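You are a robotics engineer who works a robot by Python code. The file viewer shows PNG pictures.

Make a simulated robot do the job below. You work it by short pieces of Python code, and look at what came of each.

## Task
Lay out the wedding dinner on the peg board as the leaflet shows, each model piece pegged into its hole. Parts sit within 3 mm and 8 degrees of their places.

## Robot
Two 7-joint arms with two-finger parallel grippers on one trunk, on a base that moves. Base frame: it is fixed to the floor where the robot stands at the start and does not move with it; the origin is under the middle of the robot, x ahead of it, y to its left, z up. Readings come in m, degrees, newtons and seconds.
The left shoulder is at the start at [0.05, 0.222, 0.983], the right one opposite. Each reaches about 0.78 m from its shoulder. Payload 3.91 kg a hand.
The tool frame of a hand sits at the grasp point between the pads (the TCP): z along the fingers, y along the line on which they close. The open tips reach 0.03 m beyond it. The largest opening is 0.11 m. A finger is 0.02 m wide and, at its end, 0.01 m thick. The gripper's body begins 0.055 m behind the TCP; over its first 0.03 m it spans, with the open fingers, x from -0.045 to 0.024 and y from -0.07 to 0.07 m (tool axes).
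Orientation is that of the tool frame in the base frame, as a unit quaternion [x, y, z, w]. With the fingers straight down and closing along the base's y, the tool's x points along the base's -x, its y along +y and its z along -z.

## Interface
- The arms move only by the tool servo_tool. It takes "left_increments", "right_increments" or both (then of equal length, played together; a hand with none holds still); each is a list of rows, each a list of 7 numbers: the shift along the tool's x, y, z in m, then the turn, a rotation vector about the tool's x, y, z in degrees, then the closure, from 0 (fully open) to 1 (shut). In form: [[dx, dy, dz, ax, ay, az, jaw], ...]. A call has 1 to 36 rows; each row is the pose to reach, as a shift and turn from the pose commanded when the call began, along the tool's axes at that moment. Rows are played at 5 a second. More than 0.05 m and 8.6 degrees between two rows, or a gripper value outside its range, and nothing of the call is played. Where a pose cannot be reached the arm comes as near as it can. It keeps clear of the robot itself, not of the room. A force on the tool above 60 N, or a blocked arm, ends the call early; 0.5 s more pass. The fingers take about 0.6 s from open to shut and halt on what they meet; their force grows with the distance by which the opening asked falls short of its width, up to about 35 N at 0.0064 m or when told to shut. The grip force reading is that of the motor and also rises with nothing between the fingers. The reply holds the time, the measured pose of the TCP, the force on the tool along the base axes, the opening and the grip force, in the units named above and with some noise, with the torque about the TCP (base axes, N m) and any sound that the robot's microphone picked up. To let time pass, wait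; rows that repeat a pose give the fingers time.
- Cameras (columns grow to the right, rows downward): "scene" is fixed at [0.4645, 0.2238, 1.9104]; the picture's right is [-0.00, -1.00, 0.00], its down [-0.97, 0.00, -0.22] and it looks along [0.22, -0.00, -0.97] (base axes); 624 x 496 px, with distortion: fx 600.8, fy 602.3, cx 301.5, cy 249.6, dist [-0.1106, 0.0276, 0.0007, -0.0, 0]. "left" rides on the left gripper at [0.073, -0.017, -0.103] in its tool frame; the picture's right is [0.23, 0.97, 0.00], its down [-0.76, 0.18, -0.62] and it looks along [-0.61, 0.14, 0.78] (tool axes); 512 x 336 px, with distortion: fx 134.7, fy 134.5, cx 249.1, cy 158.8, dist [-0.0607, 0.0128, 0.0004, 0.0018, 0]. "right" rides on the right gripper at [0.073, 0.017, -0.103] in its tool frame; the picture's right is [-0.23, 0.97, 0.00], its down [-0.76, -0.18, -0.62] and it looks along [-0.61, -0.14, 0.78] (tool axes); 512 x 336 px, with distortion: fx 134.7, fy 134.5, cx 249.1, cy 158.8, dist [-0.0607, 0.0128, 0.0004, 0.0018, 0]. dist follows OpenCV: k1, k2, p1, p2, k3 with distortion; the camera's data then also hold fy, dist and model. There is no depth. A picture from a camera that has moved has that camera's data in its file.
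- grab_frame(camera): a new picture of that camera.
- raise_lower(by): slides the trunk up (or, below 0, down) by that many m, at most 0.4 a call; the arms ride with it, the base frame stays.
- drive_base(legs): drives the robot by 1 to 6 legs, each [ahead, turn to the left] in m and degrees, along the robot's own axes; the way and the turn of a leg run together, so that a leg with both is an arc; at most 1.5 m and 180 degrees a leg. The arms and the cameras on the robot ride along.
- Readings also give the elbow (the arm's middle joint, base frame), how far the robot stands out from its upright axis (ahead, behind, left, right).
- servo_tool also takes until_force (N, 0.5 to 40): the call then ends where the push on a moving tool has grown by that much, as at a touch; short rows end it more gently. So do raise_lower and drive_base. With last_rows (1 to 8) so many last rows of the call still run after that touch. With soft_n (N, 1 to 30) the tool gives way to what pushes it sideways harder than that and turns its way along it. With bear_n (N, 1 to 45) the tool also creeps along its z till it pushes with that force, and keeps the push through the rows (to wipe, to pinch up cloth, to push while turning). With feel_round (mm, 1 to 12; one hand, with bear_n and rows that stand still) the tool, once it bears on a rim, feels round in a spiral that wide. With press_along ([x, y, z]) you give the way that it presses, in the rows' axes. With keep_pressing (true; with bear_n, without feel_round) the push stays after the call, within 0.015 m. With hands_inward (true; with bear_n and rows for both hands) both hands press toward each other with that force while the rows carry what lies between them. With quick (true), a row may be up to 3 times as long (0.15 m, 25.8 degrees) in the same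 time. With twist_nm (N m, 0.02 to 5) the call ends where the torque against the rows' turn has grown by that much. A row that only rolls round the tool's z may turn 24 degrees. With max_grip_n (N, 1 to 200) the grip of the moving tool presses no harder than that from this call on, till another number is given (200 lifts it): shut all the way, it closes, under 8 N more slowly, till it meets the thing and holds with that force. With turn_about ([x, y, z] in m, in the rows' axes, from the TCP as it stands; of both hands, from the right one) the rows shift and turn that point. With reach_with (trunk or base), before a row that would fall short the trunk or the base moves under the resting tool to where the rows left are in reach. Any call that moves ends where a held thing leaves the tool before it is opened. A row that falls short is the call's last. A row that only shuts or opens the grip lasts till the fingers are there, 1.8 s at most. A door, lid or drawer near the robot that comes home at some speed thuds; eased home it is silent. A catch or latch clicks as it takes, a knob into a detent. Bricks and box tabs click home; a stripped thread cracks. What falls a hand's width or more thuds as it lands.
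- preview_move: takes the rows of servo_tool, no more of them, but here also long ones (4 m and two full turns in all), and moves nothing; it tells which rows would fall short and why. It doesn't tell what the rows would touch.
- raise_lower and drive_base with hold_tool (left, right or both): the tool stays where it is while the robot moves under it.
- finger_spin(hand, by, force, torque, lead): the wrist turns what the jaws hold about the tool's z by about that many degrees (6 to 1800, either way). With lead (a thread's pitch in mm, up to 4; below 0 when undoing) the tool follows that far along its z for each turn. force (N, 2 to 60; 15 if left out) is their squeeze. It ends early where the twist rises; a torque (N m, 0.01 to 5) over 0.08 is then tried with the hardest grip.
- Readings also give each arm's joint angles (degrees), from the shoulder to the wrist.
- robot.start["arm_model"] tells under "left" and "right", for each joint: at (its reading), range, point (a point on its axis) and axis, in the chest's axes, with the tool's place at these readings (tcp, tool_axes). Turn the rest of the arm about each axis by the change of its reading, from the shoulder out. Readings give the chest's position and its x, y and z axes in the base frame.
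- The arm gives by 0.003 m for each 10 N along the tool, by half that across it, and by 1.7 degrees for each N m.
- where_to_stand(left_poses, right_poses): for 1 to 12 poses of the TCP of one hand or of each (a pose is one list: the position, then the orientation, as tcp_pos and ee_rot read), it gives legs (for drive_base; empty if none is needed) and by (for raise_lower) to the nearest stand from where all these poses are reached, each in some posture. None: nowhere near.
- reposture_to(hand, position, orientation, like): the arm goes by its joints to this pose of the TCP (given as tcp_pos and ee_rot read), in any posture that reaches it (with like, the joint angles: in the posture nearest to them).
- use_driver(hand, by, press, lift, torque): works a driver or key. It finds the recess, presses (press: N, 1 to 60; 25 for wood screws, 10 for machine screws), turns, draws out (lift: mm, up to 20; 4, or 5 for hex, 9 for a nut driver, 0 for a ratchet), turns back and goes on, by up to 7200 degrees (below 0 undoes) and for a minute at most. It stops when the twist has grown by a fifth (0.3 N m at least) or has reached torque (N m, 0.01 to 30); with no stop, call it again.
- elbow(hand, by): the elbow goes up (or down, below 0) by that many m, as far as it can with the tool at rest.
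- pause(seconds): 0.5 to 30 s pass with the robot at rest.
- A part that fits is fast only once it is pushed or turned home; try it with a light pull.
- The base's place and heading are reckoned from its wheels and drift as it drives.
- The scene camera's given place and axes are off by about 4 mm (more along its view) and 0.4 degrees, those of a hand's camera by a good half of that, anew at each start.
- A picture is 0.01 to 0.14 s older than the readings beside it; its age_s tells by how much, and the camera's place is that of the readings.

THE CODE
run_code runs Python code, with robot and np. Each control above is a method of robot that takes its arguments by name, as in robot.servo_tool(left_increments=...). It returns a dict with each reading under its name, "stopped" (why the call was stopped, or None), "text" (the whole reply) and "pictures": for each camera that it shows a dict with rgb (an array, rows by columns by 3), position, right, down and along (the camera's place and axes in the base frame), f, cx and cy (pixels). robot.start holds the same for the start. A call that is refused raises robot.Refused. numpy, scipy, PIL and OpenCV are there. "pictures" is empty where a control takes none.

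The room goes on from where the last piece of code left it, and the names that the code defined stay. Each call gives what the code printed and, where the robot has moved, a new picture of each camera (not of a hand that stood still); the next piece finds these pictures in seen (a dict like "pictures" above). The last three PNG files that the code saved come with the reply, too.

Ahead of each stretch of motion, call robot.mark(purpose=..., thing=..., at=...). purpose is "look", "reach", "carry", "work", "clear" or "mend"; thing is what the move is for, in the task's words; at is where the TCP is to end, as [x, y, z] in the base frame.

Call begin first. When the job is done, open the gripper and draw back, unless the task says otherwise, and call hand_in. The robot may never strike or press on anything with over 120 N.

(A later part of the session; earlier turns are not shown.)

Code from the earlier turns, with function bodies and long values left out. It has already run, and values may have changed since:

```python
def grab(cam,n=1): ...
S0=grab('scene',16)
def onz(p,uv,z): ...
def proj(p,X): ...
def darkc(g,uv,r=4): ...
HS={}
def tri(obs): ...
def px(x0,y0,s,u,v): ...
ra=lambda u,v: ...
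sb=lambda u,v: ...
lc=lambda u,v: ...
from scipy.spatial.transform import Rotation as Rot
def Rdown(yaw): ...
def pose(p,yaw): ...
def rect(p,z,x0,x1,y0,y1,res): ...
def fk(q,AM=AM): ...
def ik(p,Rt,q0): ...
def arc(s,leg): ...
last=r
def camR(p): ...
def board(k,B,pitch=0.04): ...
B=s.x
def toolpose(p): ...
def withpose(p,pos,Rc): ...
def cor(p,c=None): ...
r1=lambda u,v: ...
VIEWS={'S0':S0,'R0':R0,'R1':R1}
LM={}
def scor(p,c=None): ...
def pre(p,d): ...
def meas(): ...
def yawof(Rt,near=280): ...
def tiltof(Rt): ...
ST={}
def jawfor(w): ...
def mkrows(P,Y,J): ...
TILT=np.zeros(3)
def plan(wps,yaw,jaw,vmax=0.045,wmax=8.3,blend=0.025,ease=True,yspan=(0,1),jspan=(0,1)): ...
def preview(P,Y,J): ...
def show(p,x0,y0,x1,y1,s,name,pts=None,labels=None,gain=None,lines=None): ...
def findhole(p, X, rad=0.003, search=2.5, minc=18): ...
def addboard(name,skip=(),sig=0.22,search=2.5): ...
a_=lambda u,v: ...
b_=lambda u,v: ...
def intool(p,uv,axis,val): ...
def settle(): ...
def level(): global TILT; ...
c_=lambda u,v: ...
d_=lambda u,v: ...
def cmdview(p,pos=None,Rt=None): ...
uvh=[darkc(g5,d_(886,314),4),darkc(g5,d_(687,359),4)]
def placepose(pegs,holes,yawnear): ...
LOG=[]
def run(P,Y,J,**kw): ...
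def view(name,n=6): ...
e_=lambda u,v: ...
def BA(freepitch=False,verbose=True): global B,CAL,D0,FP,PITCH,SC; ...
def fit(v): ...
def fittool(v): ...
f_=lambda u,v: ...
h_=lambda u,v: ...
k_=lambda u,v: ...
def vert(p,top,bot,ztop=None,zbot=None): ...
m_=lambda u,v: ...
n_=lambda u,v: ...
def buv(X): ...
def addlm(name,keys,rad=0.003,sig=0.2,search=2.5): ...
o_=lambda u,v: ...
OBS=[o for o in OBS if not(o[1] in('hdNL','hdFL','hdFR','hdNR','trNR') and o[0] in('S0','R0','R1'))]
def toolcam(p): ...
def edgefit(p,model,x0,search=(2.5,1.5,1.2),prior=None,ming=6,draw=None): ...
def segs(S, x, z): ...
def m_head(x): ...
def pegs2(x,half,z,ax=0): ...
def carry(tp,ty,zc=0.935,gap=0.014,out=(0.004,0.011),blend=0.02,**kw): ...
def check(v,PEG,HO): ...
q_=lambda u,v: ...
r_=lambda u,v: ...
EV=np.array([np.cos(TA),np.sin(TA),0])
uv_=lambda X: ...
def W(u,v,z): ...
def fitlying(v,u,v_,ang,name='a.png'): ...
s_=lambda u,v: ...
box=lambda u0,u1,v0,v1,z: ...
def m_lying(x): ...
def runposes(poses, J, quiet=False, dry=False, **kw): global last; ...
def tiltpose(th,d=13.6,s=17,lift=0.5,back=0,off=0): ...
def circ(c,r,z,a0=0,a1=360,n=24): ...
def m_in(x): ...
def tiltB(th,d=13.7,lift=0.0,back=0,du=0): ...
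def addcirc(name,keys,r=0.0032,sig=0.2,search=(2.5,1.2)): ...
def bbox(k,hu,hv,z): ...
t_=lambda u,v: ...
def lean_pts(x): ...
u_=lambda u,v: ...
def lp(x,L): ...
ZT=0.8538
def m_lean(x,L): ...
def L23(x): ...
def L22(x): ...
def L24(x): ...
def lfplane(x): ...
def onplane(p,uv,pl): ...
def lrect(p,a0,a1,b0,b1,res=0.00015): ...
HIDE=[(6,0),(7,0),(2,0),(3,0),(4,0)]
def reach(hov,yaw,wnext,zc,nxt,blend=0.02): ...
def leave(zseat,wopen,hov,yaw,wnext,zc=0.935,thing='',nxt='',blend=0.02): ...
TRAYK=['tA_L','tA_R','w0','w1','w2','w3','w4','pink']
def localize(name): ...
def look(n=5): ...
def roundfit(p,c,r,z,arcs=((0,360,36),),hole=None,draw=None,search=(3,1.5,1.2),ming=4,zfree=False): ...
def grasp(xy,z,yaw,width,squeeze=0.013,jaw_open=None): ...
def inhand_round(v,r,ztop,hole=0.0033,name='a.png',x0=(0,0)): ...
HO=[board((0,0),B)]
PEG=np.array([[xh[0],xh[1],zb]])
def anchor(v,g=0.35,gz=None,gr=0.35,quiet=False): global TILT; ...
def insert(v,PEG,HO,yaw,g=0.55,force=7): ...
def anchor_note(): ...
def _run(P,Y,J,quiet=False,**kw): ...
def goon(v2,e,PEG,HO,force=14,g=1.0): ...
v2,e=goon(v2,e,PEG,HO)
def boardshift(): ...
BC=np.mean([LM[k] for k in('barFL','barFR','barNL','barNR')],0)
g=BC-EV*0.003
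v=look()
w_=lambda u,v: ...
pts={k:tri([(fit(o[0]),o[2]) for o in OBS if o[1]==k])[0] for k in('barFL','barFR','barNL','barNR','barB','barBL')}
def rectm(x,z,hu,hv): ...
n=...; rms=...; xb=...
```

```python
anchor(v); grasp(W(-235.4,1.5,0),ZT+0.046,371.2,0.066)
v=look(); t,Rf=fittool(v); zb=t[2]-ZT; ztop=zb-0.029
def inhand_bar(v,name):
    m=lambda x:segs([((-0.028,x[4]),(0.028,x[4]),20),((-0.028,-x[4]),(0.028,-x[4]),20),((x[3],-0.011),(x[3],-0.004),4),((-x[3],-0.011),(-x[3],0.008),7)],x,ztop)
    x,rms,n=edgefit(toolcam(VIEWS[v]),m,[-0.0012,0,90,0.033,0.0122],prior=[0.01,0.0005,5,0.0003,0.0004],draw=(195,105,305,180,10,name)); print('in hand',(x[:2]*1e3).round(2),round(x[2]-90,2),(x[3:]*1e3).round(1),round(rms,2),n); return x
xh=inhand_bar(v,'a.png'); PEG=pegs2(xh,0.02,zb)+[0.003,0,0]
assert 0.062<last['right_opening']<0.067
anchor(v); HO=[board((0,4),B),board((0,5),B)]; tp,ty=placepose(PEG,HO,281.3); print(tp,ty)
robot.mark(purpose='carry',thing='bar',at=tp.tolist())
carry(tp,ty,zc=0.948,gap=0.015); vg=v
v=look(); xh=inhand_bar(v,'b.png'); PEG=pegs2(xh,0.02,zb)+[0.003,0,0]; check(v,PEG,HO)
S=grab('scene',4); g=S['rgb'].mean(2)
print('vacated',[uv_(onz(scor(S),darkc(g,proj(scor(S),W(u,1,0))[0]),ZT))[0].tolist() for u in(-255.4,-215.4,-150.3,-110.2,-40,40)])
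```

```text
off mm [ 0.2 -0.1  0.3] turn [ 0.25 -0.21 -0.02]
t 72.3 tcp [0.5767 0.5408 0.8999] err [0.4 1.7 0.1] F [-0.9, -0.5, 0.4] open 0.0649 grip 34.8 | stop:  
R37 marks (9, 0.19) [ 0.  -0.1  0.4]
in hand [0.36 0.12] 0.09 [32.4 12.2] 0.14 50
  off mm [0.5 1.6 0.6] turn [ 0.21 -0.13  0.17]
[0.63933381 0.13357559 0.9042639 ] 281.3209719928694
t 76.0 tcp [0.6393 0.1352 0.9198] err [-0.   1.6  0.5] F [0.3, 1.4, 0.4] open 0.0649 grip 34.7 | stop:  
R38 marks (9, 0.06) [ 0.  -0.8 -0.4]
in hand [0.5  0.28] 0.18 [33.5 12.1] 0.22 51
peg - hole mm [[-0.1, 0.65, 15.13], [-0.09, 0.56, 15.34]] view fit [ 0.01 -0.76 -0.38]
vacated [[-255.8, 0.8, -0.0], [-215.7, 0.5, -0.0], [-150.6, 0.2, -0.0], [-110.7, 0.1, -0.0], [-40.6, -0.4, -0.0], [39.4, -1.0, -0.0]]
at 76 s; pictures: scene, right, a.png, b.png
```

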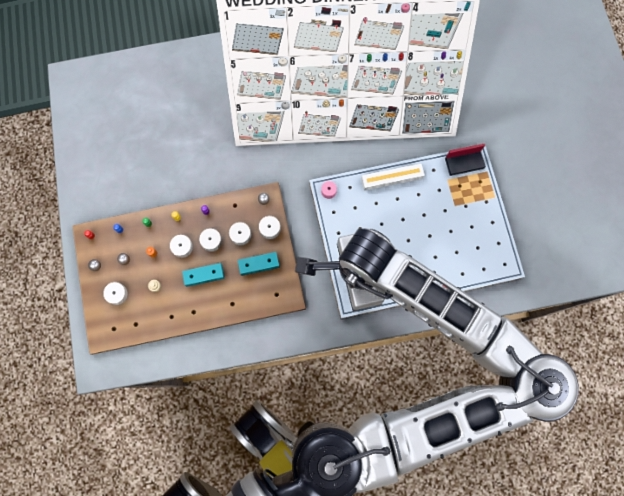

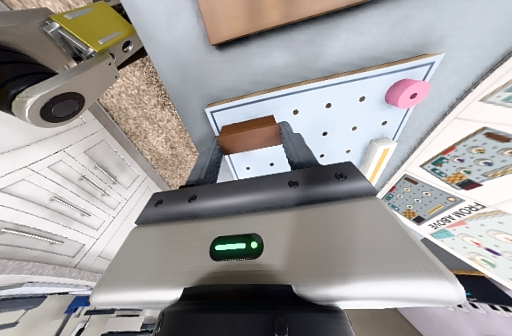

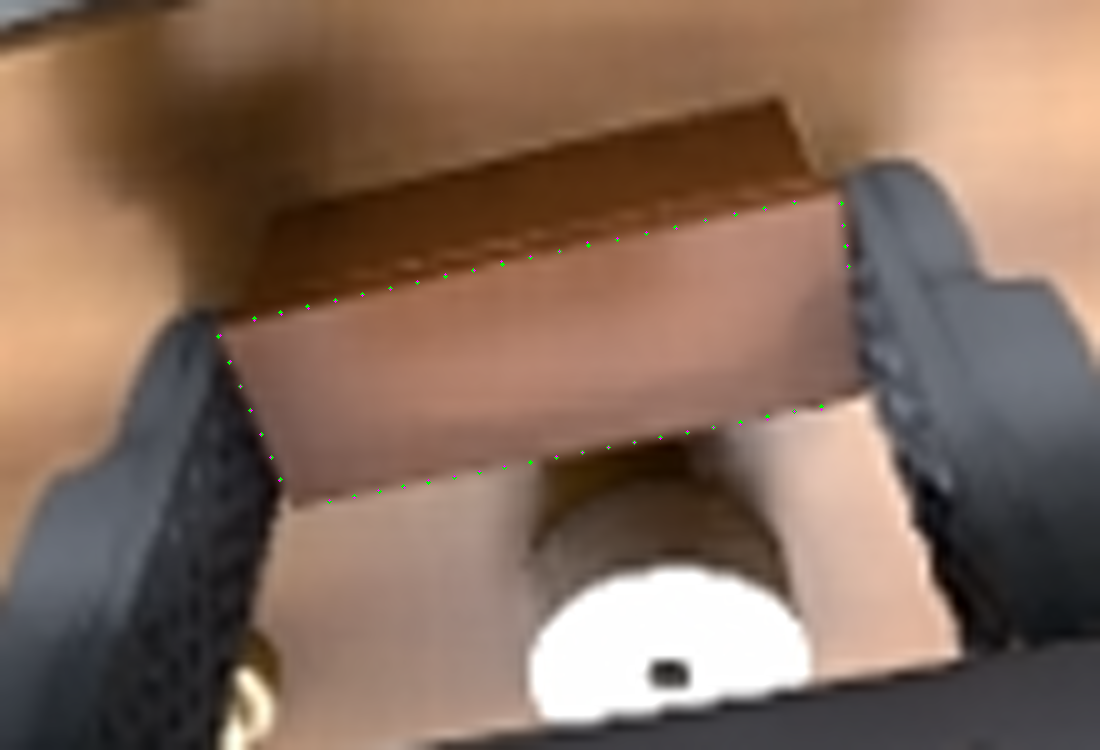

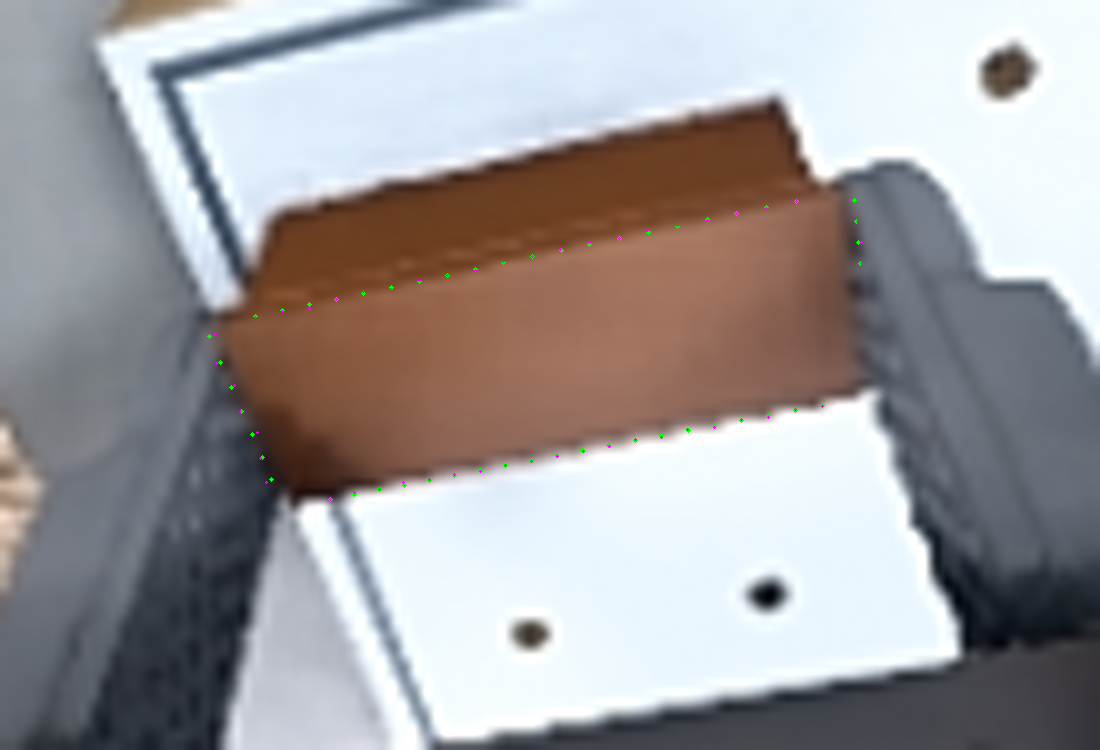

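```python
p=fit('R36'); hh=[]
for u in(-150.3,-110.2,-40,40):
    c=W(u,0.5,0); x,rms,n=edgefit(p,lambda x:circ(x,x[2],ZT),[c[0],c[1],0.0043],search=(2,1.2)); hh.append(uv_([x[0],x[1],ZT])[0]); print(hh[-1],round(rms,2))
hh=np.array(hh); print('row at bar',np.polyval(np.polyfit(hh[:,0],hh[:,1],1),-235.4))
for vv in('R36','R2','R5','R3'):
    x,rms,n=edgefit(fit(vv),lambda x:rectm(x,ZT+0.029,x[3],x[4]),[xb[0],xb[1],-78.6,0.0325,0.0122]); print(vv,uv_([x[0],x[1],ZT])[0],x[3:].round(4),round(rms,2))
    x,rms,n=edgefit(fit(vv),lambda x:rectm(x,ZT+0.028,x[3],x[4]),[xb[0],xb[1],-78.6,0.0325,0.0122]); print('  z28',uv_([x[0],x[1],ZT])[0],x[3:].round(4),round(rms,2))
y_=lambda u,v:px(195,105,10,u,v)
print('body edge in hand',intool(VIEWS[v],[y_(272,213),y_(779,96)],2,zb).round(4),zb)
```

```text
[-150.     0.2    0. ] 0.05
[-109.9   -0.     0. ] 0.04
[-39.7  -0.5   0. ] 0.07
[40.1 -1.   0. ] 0.07
row at bar 0.7716923756205931
R36 [-235.4    2.8    0. ] [0.0331 0.0122] 0.18
  z28 [-235.2    3.3    0. ] [0.0333 0.0122] 0.18
R2 [-235.6    2.6    0. ] [0.0327 0.0123] 0.26
  z28 [-236.1    3.1    0. ] [0.0329 0.0123] 0.26
R5 [-234.9    3.5    0. ] [0.0327 0.0123] 0.31
  z28 [-235.4    3.9    0. ] [0.0329 0.0123] 0.31
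R3 [-234.9    2.2    0. ] [0.0324 0.0121] 0.12
  z28 [-235.7    2.8    0. ] [0.0327 0.0122] 0.12
body edge in hand [[ 0.0116 -0.0311  0.0466]
 [ 0.0119  0.0307  0.0466]] 0.04656597019056041
at 76 s; pictures: none, as the robot has not moved
```

```python
PEG=pegs2(xh,0.02,zb); PEG[:,0]+=0.0029-PEG[:,0].mean(); PEG[:,1]-=0.0001
v2,e,tp=insert(v,PEG,HO,281.3,g=0.55,force=12)
show(fit(v2),170,80,330,190,7,'a.png',[board(k,B) for k in HS]);
```

```text
off mm [-0.   0.7  0.3] turn [-0.29  0.24  0.21]
t 77.5 tcp [0.639  0.1342 0.9032] err [-0.2  0.2  4. ] F [-0.3, -1.1, 11.3] open 0.0649 grip 34.8 | stop:  
R39 marks (6, 0.08) [-0.2 -0.1  0.1]
peg - hole mm [[-0.33, 0.08, -0.93], [-0.36, 0.19, -1.0]] view fit [-0.15 -0.1   0.05]
at 77 s; pictures: scene, right, a.png
```

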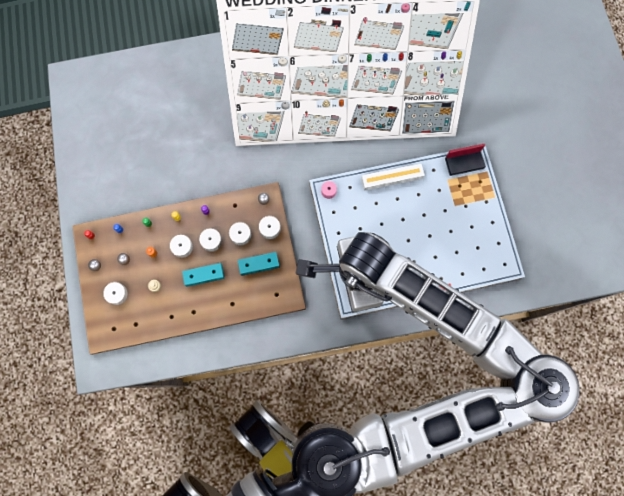

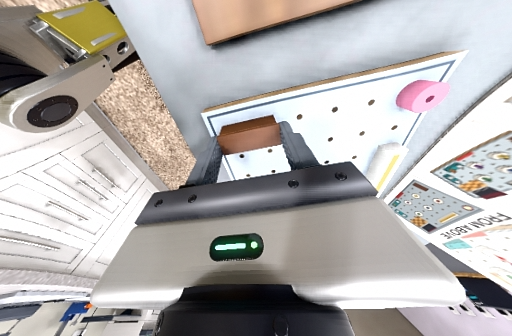

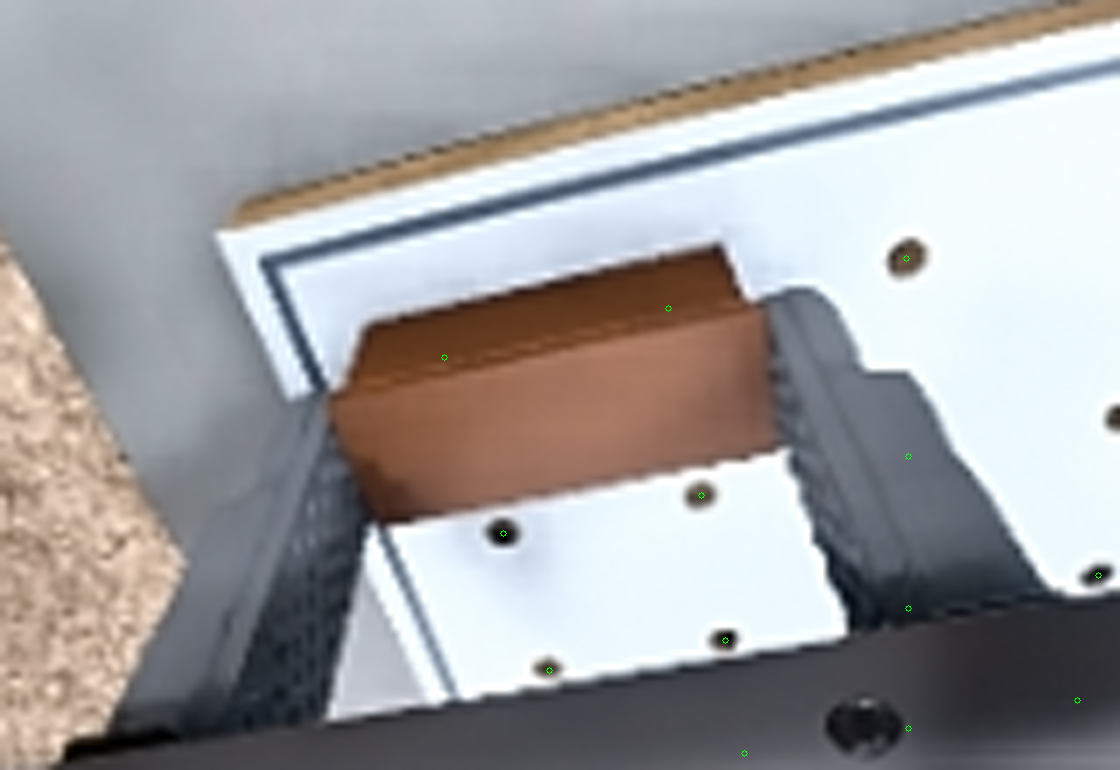

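```python
HIDE+= [(0,4),(0,5)]
TB=(LM['tB_L']+LM['tB_R'])/2+EV*0.001
leave(0.9033,0.078,np.r_[TB[:2],0.915],281.3,0.040,zc=0.94,thing='bar',nxt='teal buffet')
v=look()
def tealm(x,z,inh=False):
    a=np.radians(x[2]); d=np.array([np.cos(a),np.sin(a)])*0.02; hu,hv=x[3],x[4]
    if inh: L=[segs([((0.013,hv),(hu-.002,hv),10),((0.013,-hv),(hu-.002,-hv),10),((hu,-hv+.002),(hu,hv-.002),10),((-hu,-hv+.002),(-hu,hv-.006),6),((-0.016,-hv),(-hu+.002,-hv),5)],x,z)]
    else: L=[rectm(x,z,hu,hv)]
    L+=[circ(x[:2]+s*d,x[5],z,n=16) for s in(1,-1)]
    return np.vstack([l[0] for l in L]),np.vstack([l[1] for l in L])
def fitteal(p,c,ang,z,inh=False,name='a.png'):
    x,rms,n=edgefit(p,lambda x:tealm(x,z,inh),[c[0],c[1],ang,0.035,0.013,0.0034],prior=[0.01,0.01,5,0.001,0.001,0.0005],search=(3,1.5,1.2),draw=(205,80,295,185,9,name) if name else None)
    print('teal',x[:2].round(4),round(x[2],2),(x[3:]*1e3).round(1),round(rms,2),n); return x
xt=fitteal(fit(v),TB,-78.6,0.873)
```

```text
t 80.0 tcp [0.6852 0.3009 0.9166] err [0.9 0.5 1.6] F [0.6, 0.2, 0.4] open 0.0407 grip 0.1 | stop:  
R40 marks (3, 0.07) [0.3 0.2 0.1]
teal [0.6822 0.3001] -78.88 [34.7 12.9  3.3] 0.1 88
at 80 s; pictures: scene, right, a.png
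```

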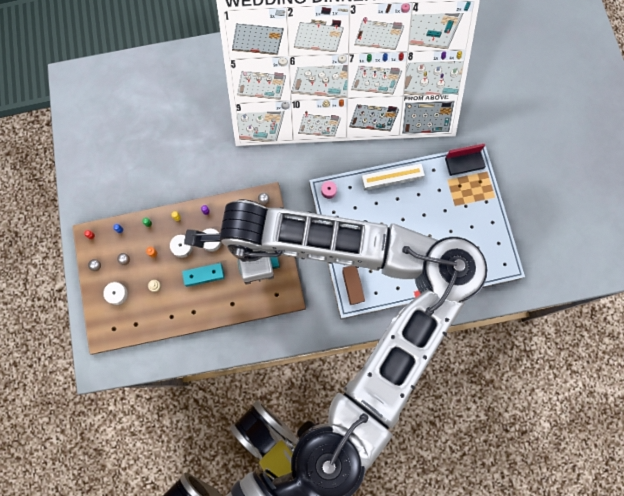

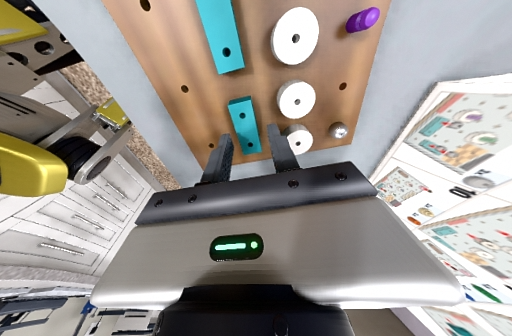

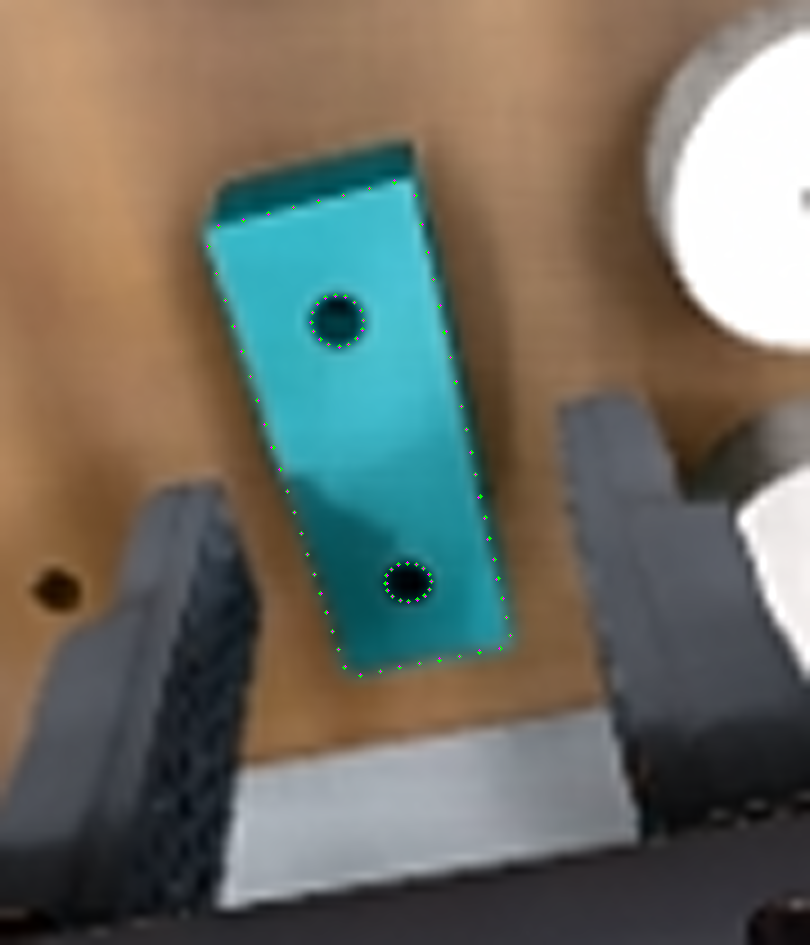

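```python
def do_teal(v,xt,holes,yaw,zc=0.945):
    global PEG,HO
    anchor(v,0.45); grasp(xt,ZT+0.0335,360+xt[2],0.026)
    v=look(); zb=fittool(v)[0][2]-ZT; ztop=zb-0.0192
    xh=fitteal(toolcam(VIEWS[v]),(0,0),0,ztop,True,'a.png'); PEG=pegs2(xh,0.02,zb)
    assert 0.023<last['right_opening']<0.027
    anchor(v); HO=[board(k,B) for k in holes]; tp,ty=placepose(PEG,HO,yaw)
    robot.mark(purpose='carry',thing='teal buffet',at=tp.tolist())
    carry(tp,ty,zc=zc,gap=0.015)
    v=look(); xh=fitteal(toolcam(VIEWS[v]),xh,xh[2],ztop,True,'b.png'); PEG=pegs2(xh,0.02,zb); e=check(v,PEG,HO)
    return v,e
v,e=do_teal(v,xt,[(7,3),(7,4)],191.3); print(last['right_joint angles'])
```

```text
off mm [1.2 0.7 1.7] turn [-0.06  0.01 -0.08]
t 81.9 tcp [0.6822 0.2985 0.8863] err [-0.  -1.6 -1. ] F [0.5, -0.4, 0.3] open 0.0251 grip 35.1 | stop:  
R41 marks (4, 0.1) [-0.   1.   0.5]
teal [0.0003 0.0001] -0.06 [34.8 12.9  3.4] 0.11 73
  off mm [-0.1 -0.3 -0.6] turn [ 0.16  0.11 -0.17]
t 85.5 tcp [ 0.7328 -0.1311  0.9052] err [ 0.6 -1.2 -0.4] F [0.0, -0.4, -0.2] open 0.0251 grip 35.2 | stop:  
R42 marks (28, 0.12) [-0.  -0.4 -0.4]
teal [0.0003 0.0003] -0.04 [34.6 13.1  3.3] 0.24 73
peg - hole mm [[0.82, -1.83, 14.25], [0.82, -1.83, 14.05]] view fit [-0.04 -0.41 -0.37]
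[94.8, 123.9, -91.6, 76.4, -93.0, 91.4, -14.5]
at 86 s; pictures: scene, right, a.png, b.png
```

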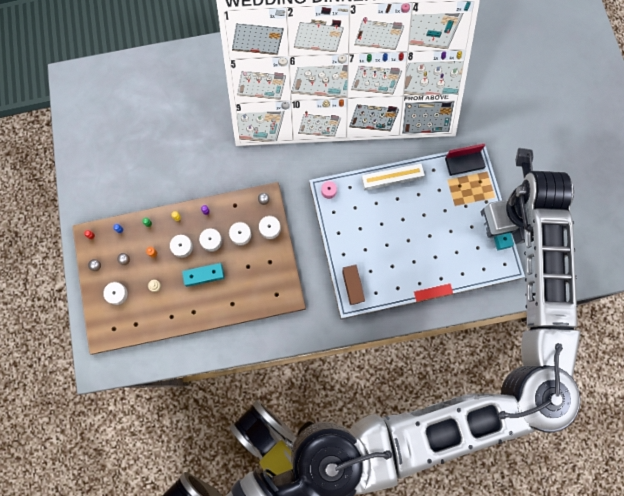

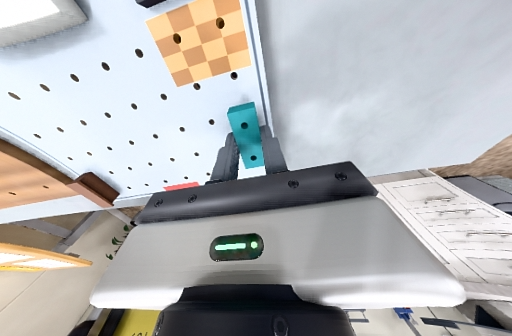

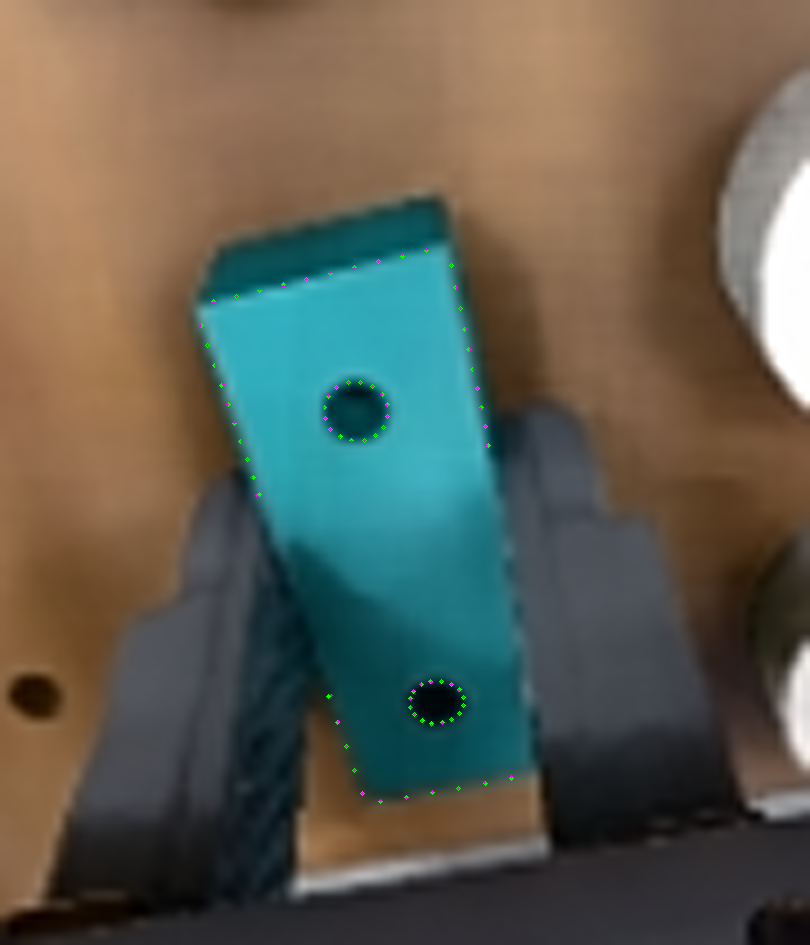

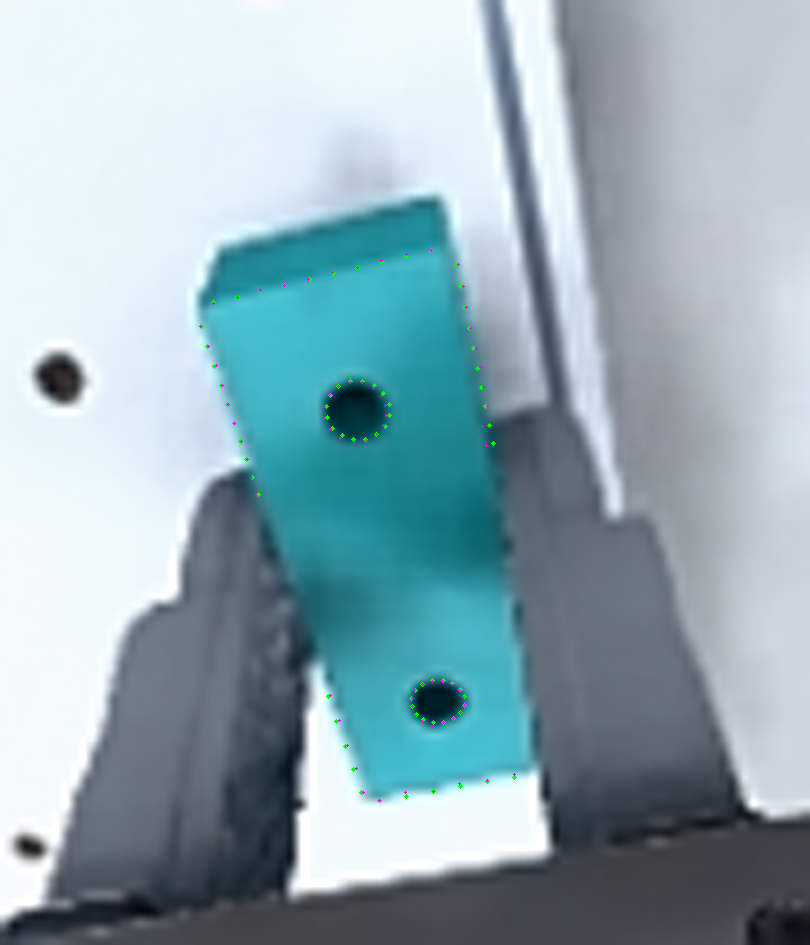

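```python
PEG[:,1]-=0.0001
v2,e,tp=insert(v,PEG,HO,191.3,g=0.65,force=12)
```

```text
off mm [ 0.6 -1.7 -0.8] turn [ 0.03 -0.29  0.02]
t 87.5 tcp [ 0.732 -0.129  0.891] err [-0.2  0.8  5.4] F [1.1, -0.1, 3.7] open 0.0251 grip 35.3 | stop: stopped in row 6 (right hand): the force on the tool changed by as much as was asked; the  
R43 marks (25, 0.1) [ 0.4 -0.7 -0.1]
peg - hole mm [[0.41, 0.07, 0.38], [0.43, -0.03, 0.21]] view fit [ 0.38 -0.68 -0.08]
at 87 s; pictures: scene, right
```

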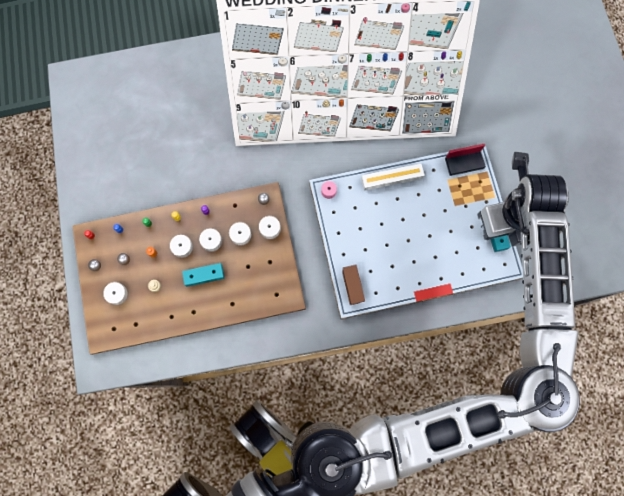

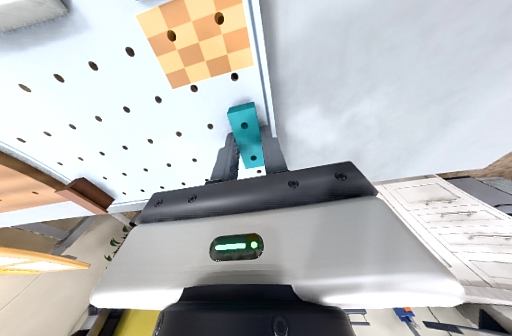

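```python
HIDE+=[(7,3),(7,4)]; TAc=(LM['tA_L']+LM['tA_R'])/2
leave(0.891,0.038,np.r_[TAc[:2],0.915],281.3,0.040,zc=0.938,thing='teal buffet',nxt='second teal buffet')
v=look(); xt=fitteal(fit(v),TAc,-78.7,0.873,name='c.png')
assert np.linalg.norm(xt[:2]-TAc[:2])<0.002
TRAYK=[k for k in TRAYK if k[:2]!='tA']
v,e=do_teal(v,xt,[(5,5),(6,5)],281.3,zc=0.948); print(last['right_joint angles'])
```

```text
t 91.5 tcp [0.6643 0.4004 0.9155] err [0.3 2.2 0.5] F [-0.8, -0.1, 0.8] open 0.0392 grip 0.1 | stop:  
R44 marks (3, 0.06) [ 0.2 -0.2  0.2]
teal [0.664  0.3983] -79.06 [34.7 12.9  3.4] 0.14 88
  off mm [0.6 1.9 0.7] turn [-0.19 -0.13  0.22]
t 93.3 tcp [0.6641 0.3987 0.8887] err [0.1 0.4 1.4] F [0.1, 0.3, -0.1] open 0.0252 grip 35.0 | stop:  
R45 marks (2, 0.06) [ 0.2 -0.1  0.3]
teal [-0.0004  0.0001] 0.09 [34.9 12.9  3.4] 0.13 73
  off mm [0.3 0.3 1.7] turn [ 0.28 -0.01 -0.  ]
t 97.0 tcp [ 0.6585 -0.0825  0.9067] err [-3.3 -0.1 -1.2] F [-0.2, 0.5, -0.2] open 0.0252 grip 35.7 | stop:  
R46 marks (15, 0.14) [-0.5 -0.2  0.4]
teal [-0.0003  0.0003] 0.07 [35.  13.2  3.4] 0.23 73
peg - hole mm [[-3.7, -0.26, 14.14], [-3.95, -0.31, 14.29]] view fit [-0.53 -0.24  0.44]
[92.5, 138.4, -89.9, 102.5, -91.5, 92.0, -92.7]
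at 97 s; pictures: scene, right, c.png, a.png, b.png
```

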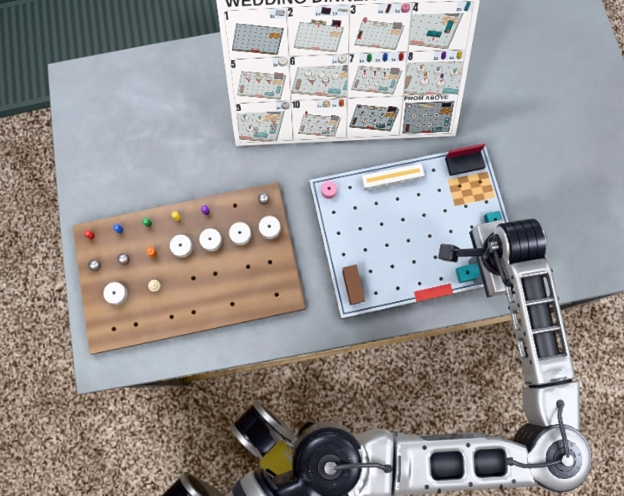

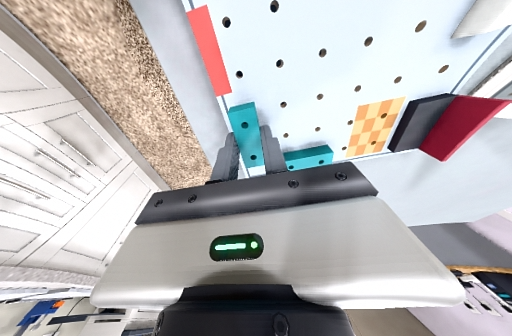

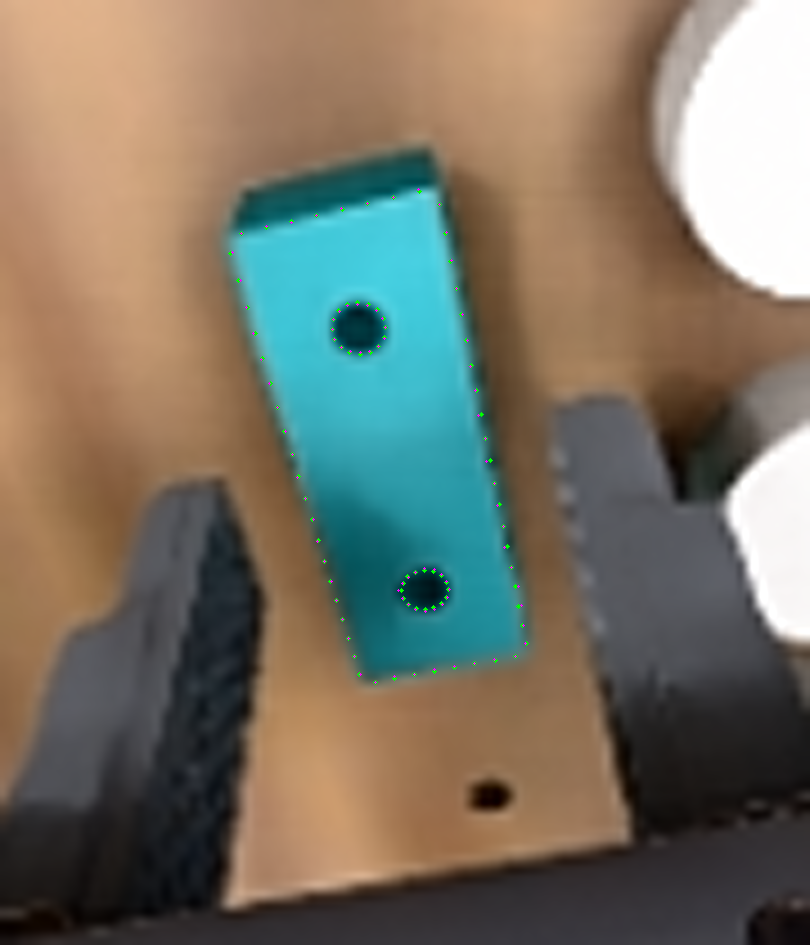

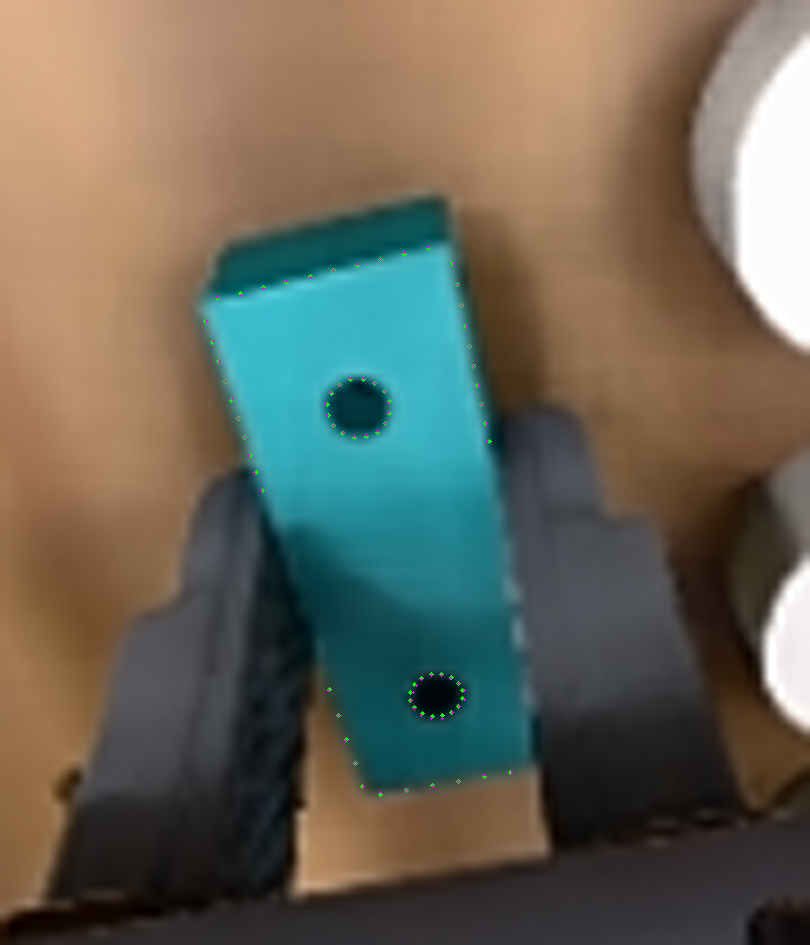

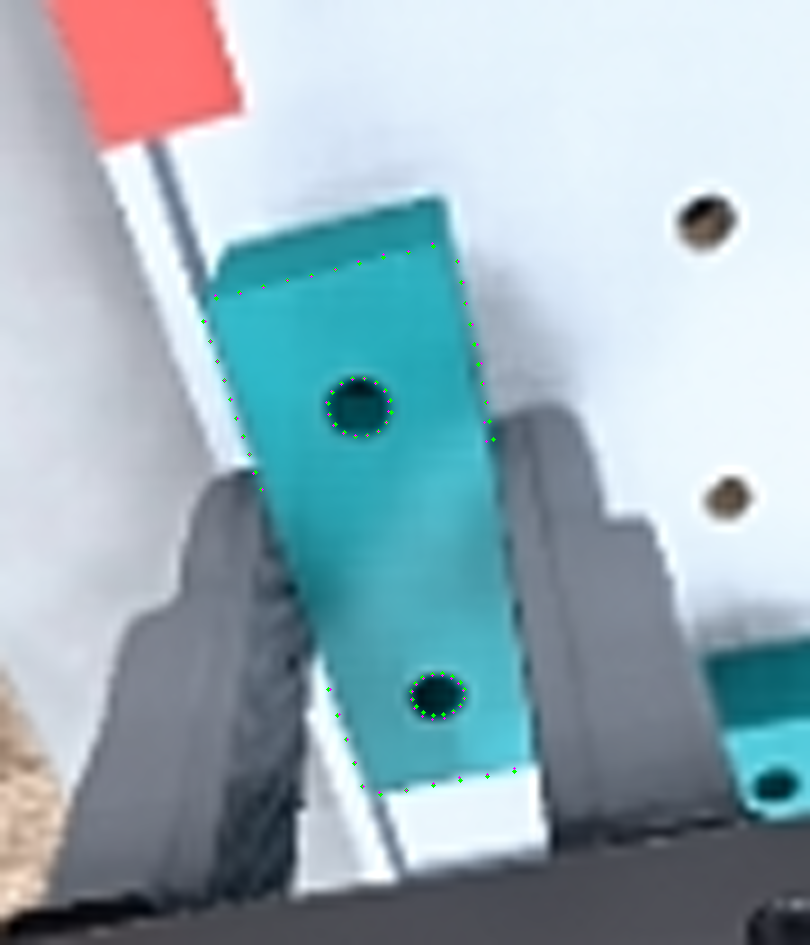

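```python
def closer(v,PEG,HO,yaw,g=0.8,gap=0.0125):
    anchor(v,g,gr=0.5); tp,ty=placepose(PEG,HO,yaw)
    run([tp+[0,0,gap+0.0005],tp+[0,0,gap]],[ty]*2,[ST['jaw']]*2)
    v=look(); return v,check(v,PEG,HO)
PEG[:,1]-=0.0001
v,e=closer(v,PEG,HO,281.3)
assert np.abs(e[:,:2]).max()<0.002
v2,e,tp=insert(v,PEG,HO,281.3,g=0.6,force=12)
```

```text
off mm [-4.  -0.3 -0.8] turn [-0.22  0.05 -0.4 ]
t 97.6 tcp [ 0.6635 -0.0824  0.9056] err [1.7 0.1 0.1] F [0.1, 0.6, -0.2] open 0.0252 grip 35.3 | stop:  
R47 marks (14, 0.14) [-1.1  0.7  0.1]
peg - hole mm [[0.07, 0.84, 12.7], [0.21, 0.87, 12.75]] view fit [-1.11  0.7   0.14]
  off mm [0.2 0.9 0.2] turn [-0.07  0.02  0.21]
t 99.0 tcp [ 0.6628 -0.0831  0.8925] err [ 1.  -0.6  4.6] F [-1.4, -0.9, 10.5] open 0.0252 grip 34.5 | stop:  
R48 marks (14, 0.13) [-0.7  0.2 -0. ]
peg - hole mm [[-0.19, -0.46, -0.33], [-0.01, -0.42, -0.49]] view fit [-0.72  0.15 -0.04]
at 99 s; pictures: scene, right
```

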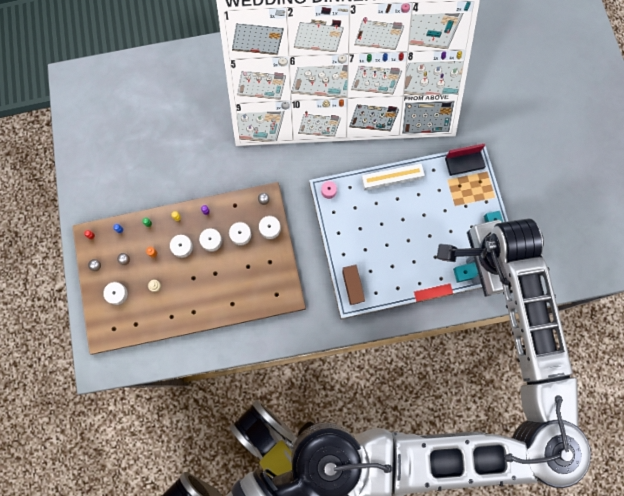

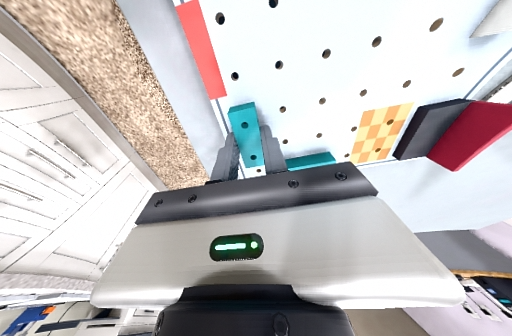

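```python
KF=dict(P=np.diag([0.0006**2]*3+[np.radians(0.15)**2]*3),at=ST['p'].copy(),n=len(LOG))
def anchor(v,extra=0.0,quiet=False,**kw):
    # running estimate of where the commanded pose really is; extra: share of the rest taken as lasting
    global TILT
    t,Rf=fittool(v); z=np.r_[t-ST['p'],Rot.from_matrix(Rf@ST['R'].T).as_rotvec()]
    d=ST['p']-KF['at']; F=np.eye(6); F[:3,3:]=-np.array([[0,-d[2],d[1]],[d[2],0,-d[0]],[-d[1],d[0],0]])
    P=F@KF['P']@F.T+np.diag([(0.00015+0.001*np.linalg.norm(d))**2]*3+[np.radians(0.02)**2]*3)
    if any(l['stop'] for l in LOG[KF['n']:]): P[2,2]+=0.001**2
    K=P@np.linalg.inv(P+np.diag([0.0008**2]*3+[np.radians(0.2)**2]*3)); x=K@z
    if not quiet: print('  off mm',(z[:3]*1e3).round(1),'turn',np.degrees(z[3:]).round(2),'-> taken',(x[:3]*1e3).round(1))
    Rn=Rot.from_rotvec(x[3:]).as_matrix()@ST['R']
    ST.update(p=ST['p']+x[:3],R=Rn,yaw=yawof(Rn,ST['yaw'])); TILT=np.zeros(3)
    KF.update(P=(np.eye(6)-K)@P,at=ST['p'].copy(),n=len(LOG)); return z[:3]-x[:3]
def insert(v,PEG,HO,yaw,force=12,keep=0.3,deep=0.005):
    rest=anchor(v); tp,ty=placepose(PEG,HO,yaw); tp=tp-rest*[keep,keep,0]; h=ST['p'][2]-tp[2]
    zs=[min(h-0.0015,0.0125),0.009,0.005,0.001,-0.002,-deep]
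    run([tp+[0,0,z] for z in zs],[ty]*len(zs),[ST['jaw']]*len(zs),until_force=force)
    v2=look(); e=check(v2,PEG,HO)
    if last['stopped']: ST['p'][2]=fittool(v2)[0][2]-max(0,last['right_force'][2])*0.0003
    return v2,e,tp
def closer(v,PEG,HO,yaw,gap=0.0125,keep=0.4):
    rest=anchor(v); tp,ty=placepose(PEG,HO,yaw); tp=tp-rest*[keep,keep,0]
    run([tp+[0,0,gap+0.0005],tp+[0,0,gap]],[ty]*2,[ST['jaw']]*2)
    v=look(); return v,check(v,PEG,HO)
def fetch_table(k,hole,zseat,wopen,prev,yaw=281.3,zc=0.936,zcc=0.944):
    global PEG,HO,ztop
    leave(zseat,wopen,np.r_[LM[k][:2],0.915],yaw,0.053,zc=zc,thing=prev,nxt='round table')
    v=look(); x,rms,n=roundfit(fit(v),LM[k],0.0197,0.873,arcs=((40,150,14),(225,340,14)),hole=0.0033,draw=(205,90,295,180,8,'c.png')); print(k,x.round(4),round(rms,2),n,((x[:2]-LM[k][:2])*1e3).round(1))
    assert np.linalg.norm(x[:2]-LM[k][:2])<0.002
    TRAYK.remove(k); rest=anchor(v); grasp(x[:2]-0.3*rest[:2],ZT+0.0335,yaw,0.039)
    v=look(); zb=fittool(v)[0][2]-ZT; ztop=zb-0.0192
    xh=inhand_round(v,0.0197,ztop); PEG=np.array([[xh[0],xh[1],zb]])
    assert 0.036<last['right_opening']<0.041
    anchor(v); HO=[board(hole,B)]; tp,ty=placepose(PEG,HO,yaw)
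    robot.mark(purpose='carry',thing='round table',at=tp.tolist())
    carry(tp,ty,zc=zcc,gap=0.015)
    if last['stopped']: raise Exception('stopped')
    HIDE.append(hole); v=look(); x2=inhand_round(v,0.0197,ztop,name='b.png',x0=xh[:2])
    if np.linalg.norm(x2[:2]-xh[:2])>0.0005: print('SHIFT?')
    return v,check(v,PEG,HO)
HIDE+=[(5,5),(6,5)]
v,e=fetch_table('w4',(1,2),0.8927,0.038,'second teal buffet')
```

```text
t 102.9 tcp [0.7504 0.2795 0.9153] err [ 2.  -0.8  0.3] F [-0.5, -0.1, -0.6] open 0.0531 grip 0.1 | stop:  
R49 marks (2, 0.12) [-0.5 -0.7 -0.1]
w4 [0.7483 0.2804 0.0189 0.0031] 0.13 44 [-0.2  0. ]
  off mm [ 1.5 -1.7  0.2] turn [ 0.2   0.2  -0.06] -> taken [ 1.1 -0.9  0.3]
t 104.9 tcp [0.7486 0.2801 0.8885] err [ 0.5 -0.5  1.2] F [-0.1, -0.7, 0.2] open 0.0371 grip 35.3 | stop:  
R50 marks (1, 0.02) [-0.1  0.3 -0. ]
in hand mm [-6.400e-01  1.000e-02  1.903e+01  3.240e+00] 0.27 38
  off mm [ 0.3 -0.2  1.2] turn [ 0.08 -0.35  0.02] -> taken [ 0.1 -0.1  0.5]
t 107.2 tcp [0.7448 0.1172 0.9061] err [ 0.3 -0.5 -1.2] F [-0.7, 0.0, -0.5] open 0.0371 grip 34.8 | stop:  
R51 marks (6, 0.08) [-0.4  0.2  1. ]
in hand mm [-0.54  0.04 19.06  3.18] 0.3 38
peg - hole mm [[-0.35, -0.47, 14.81]] view fit [-0.41  0.16  0.96]
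at 107 s; pictures: scene, right, c.png, a.png, b.png
```

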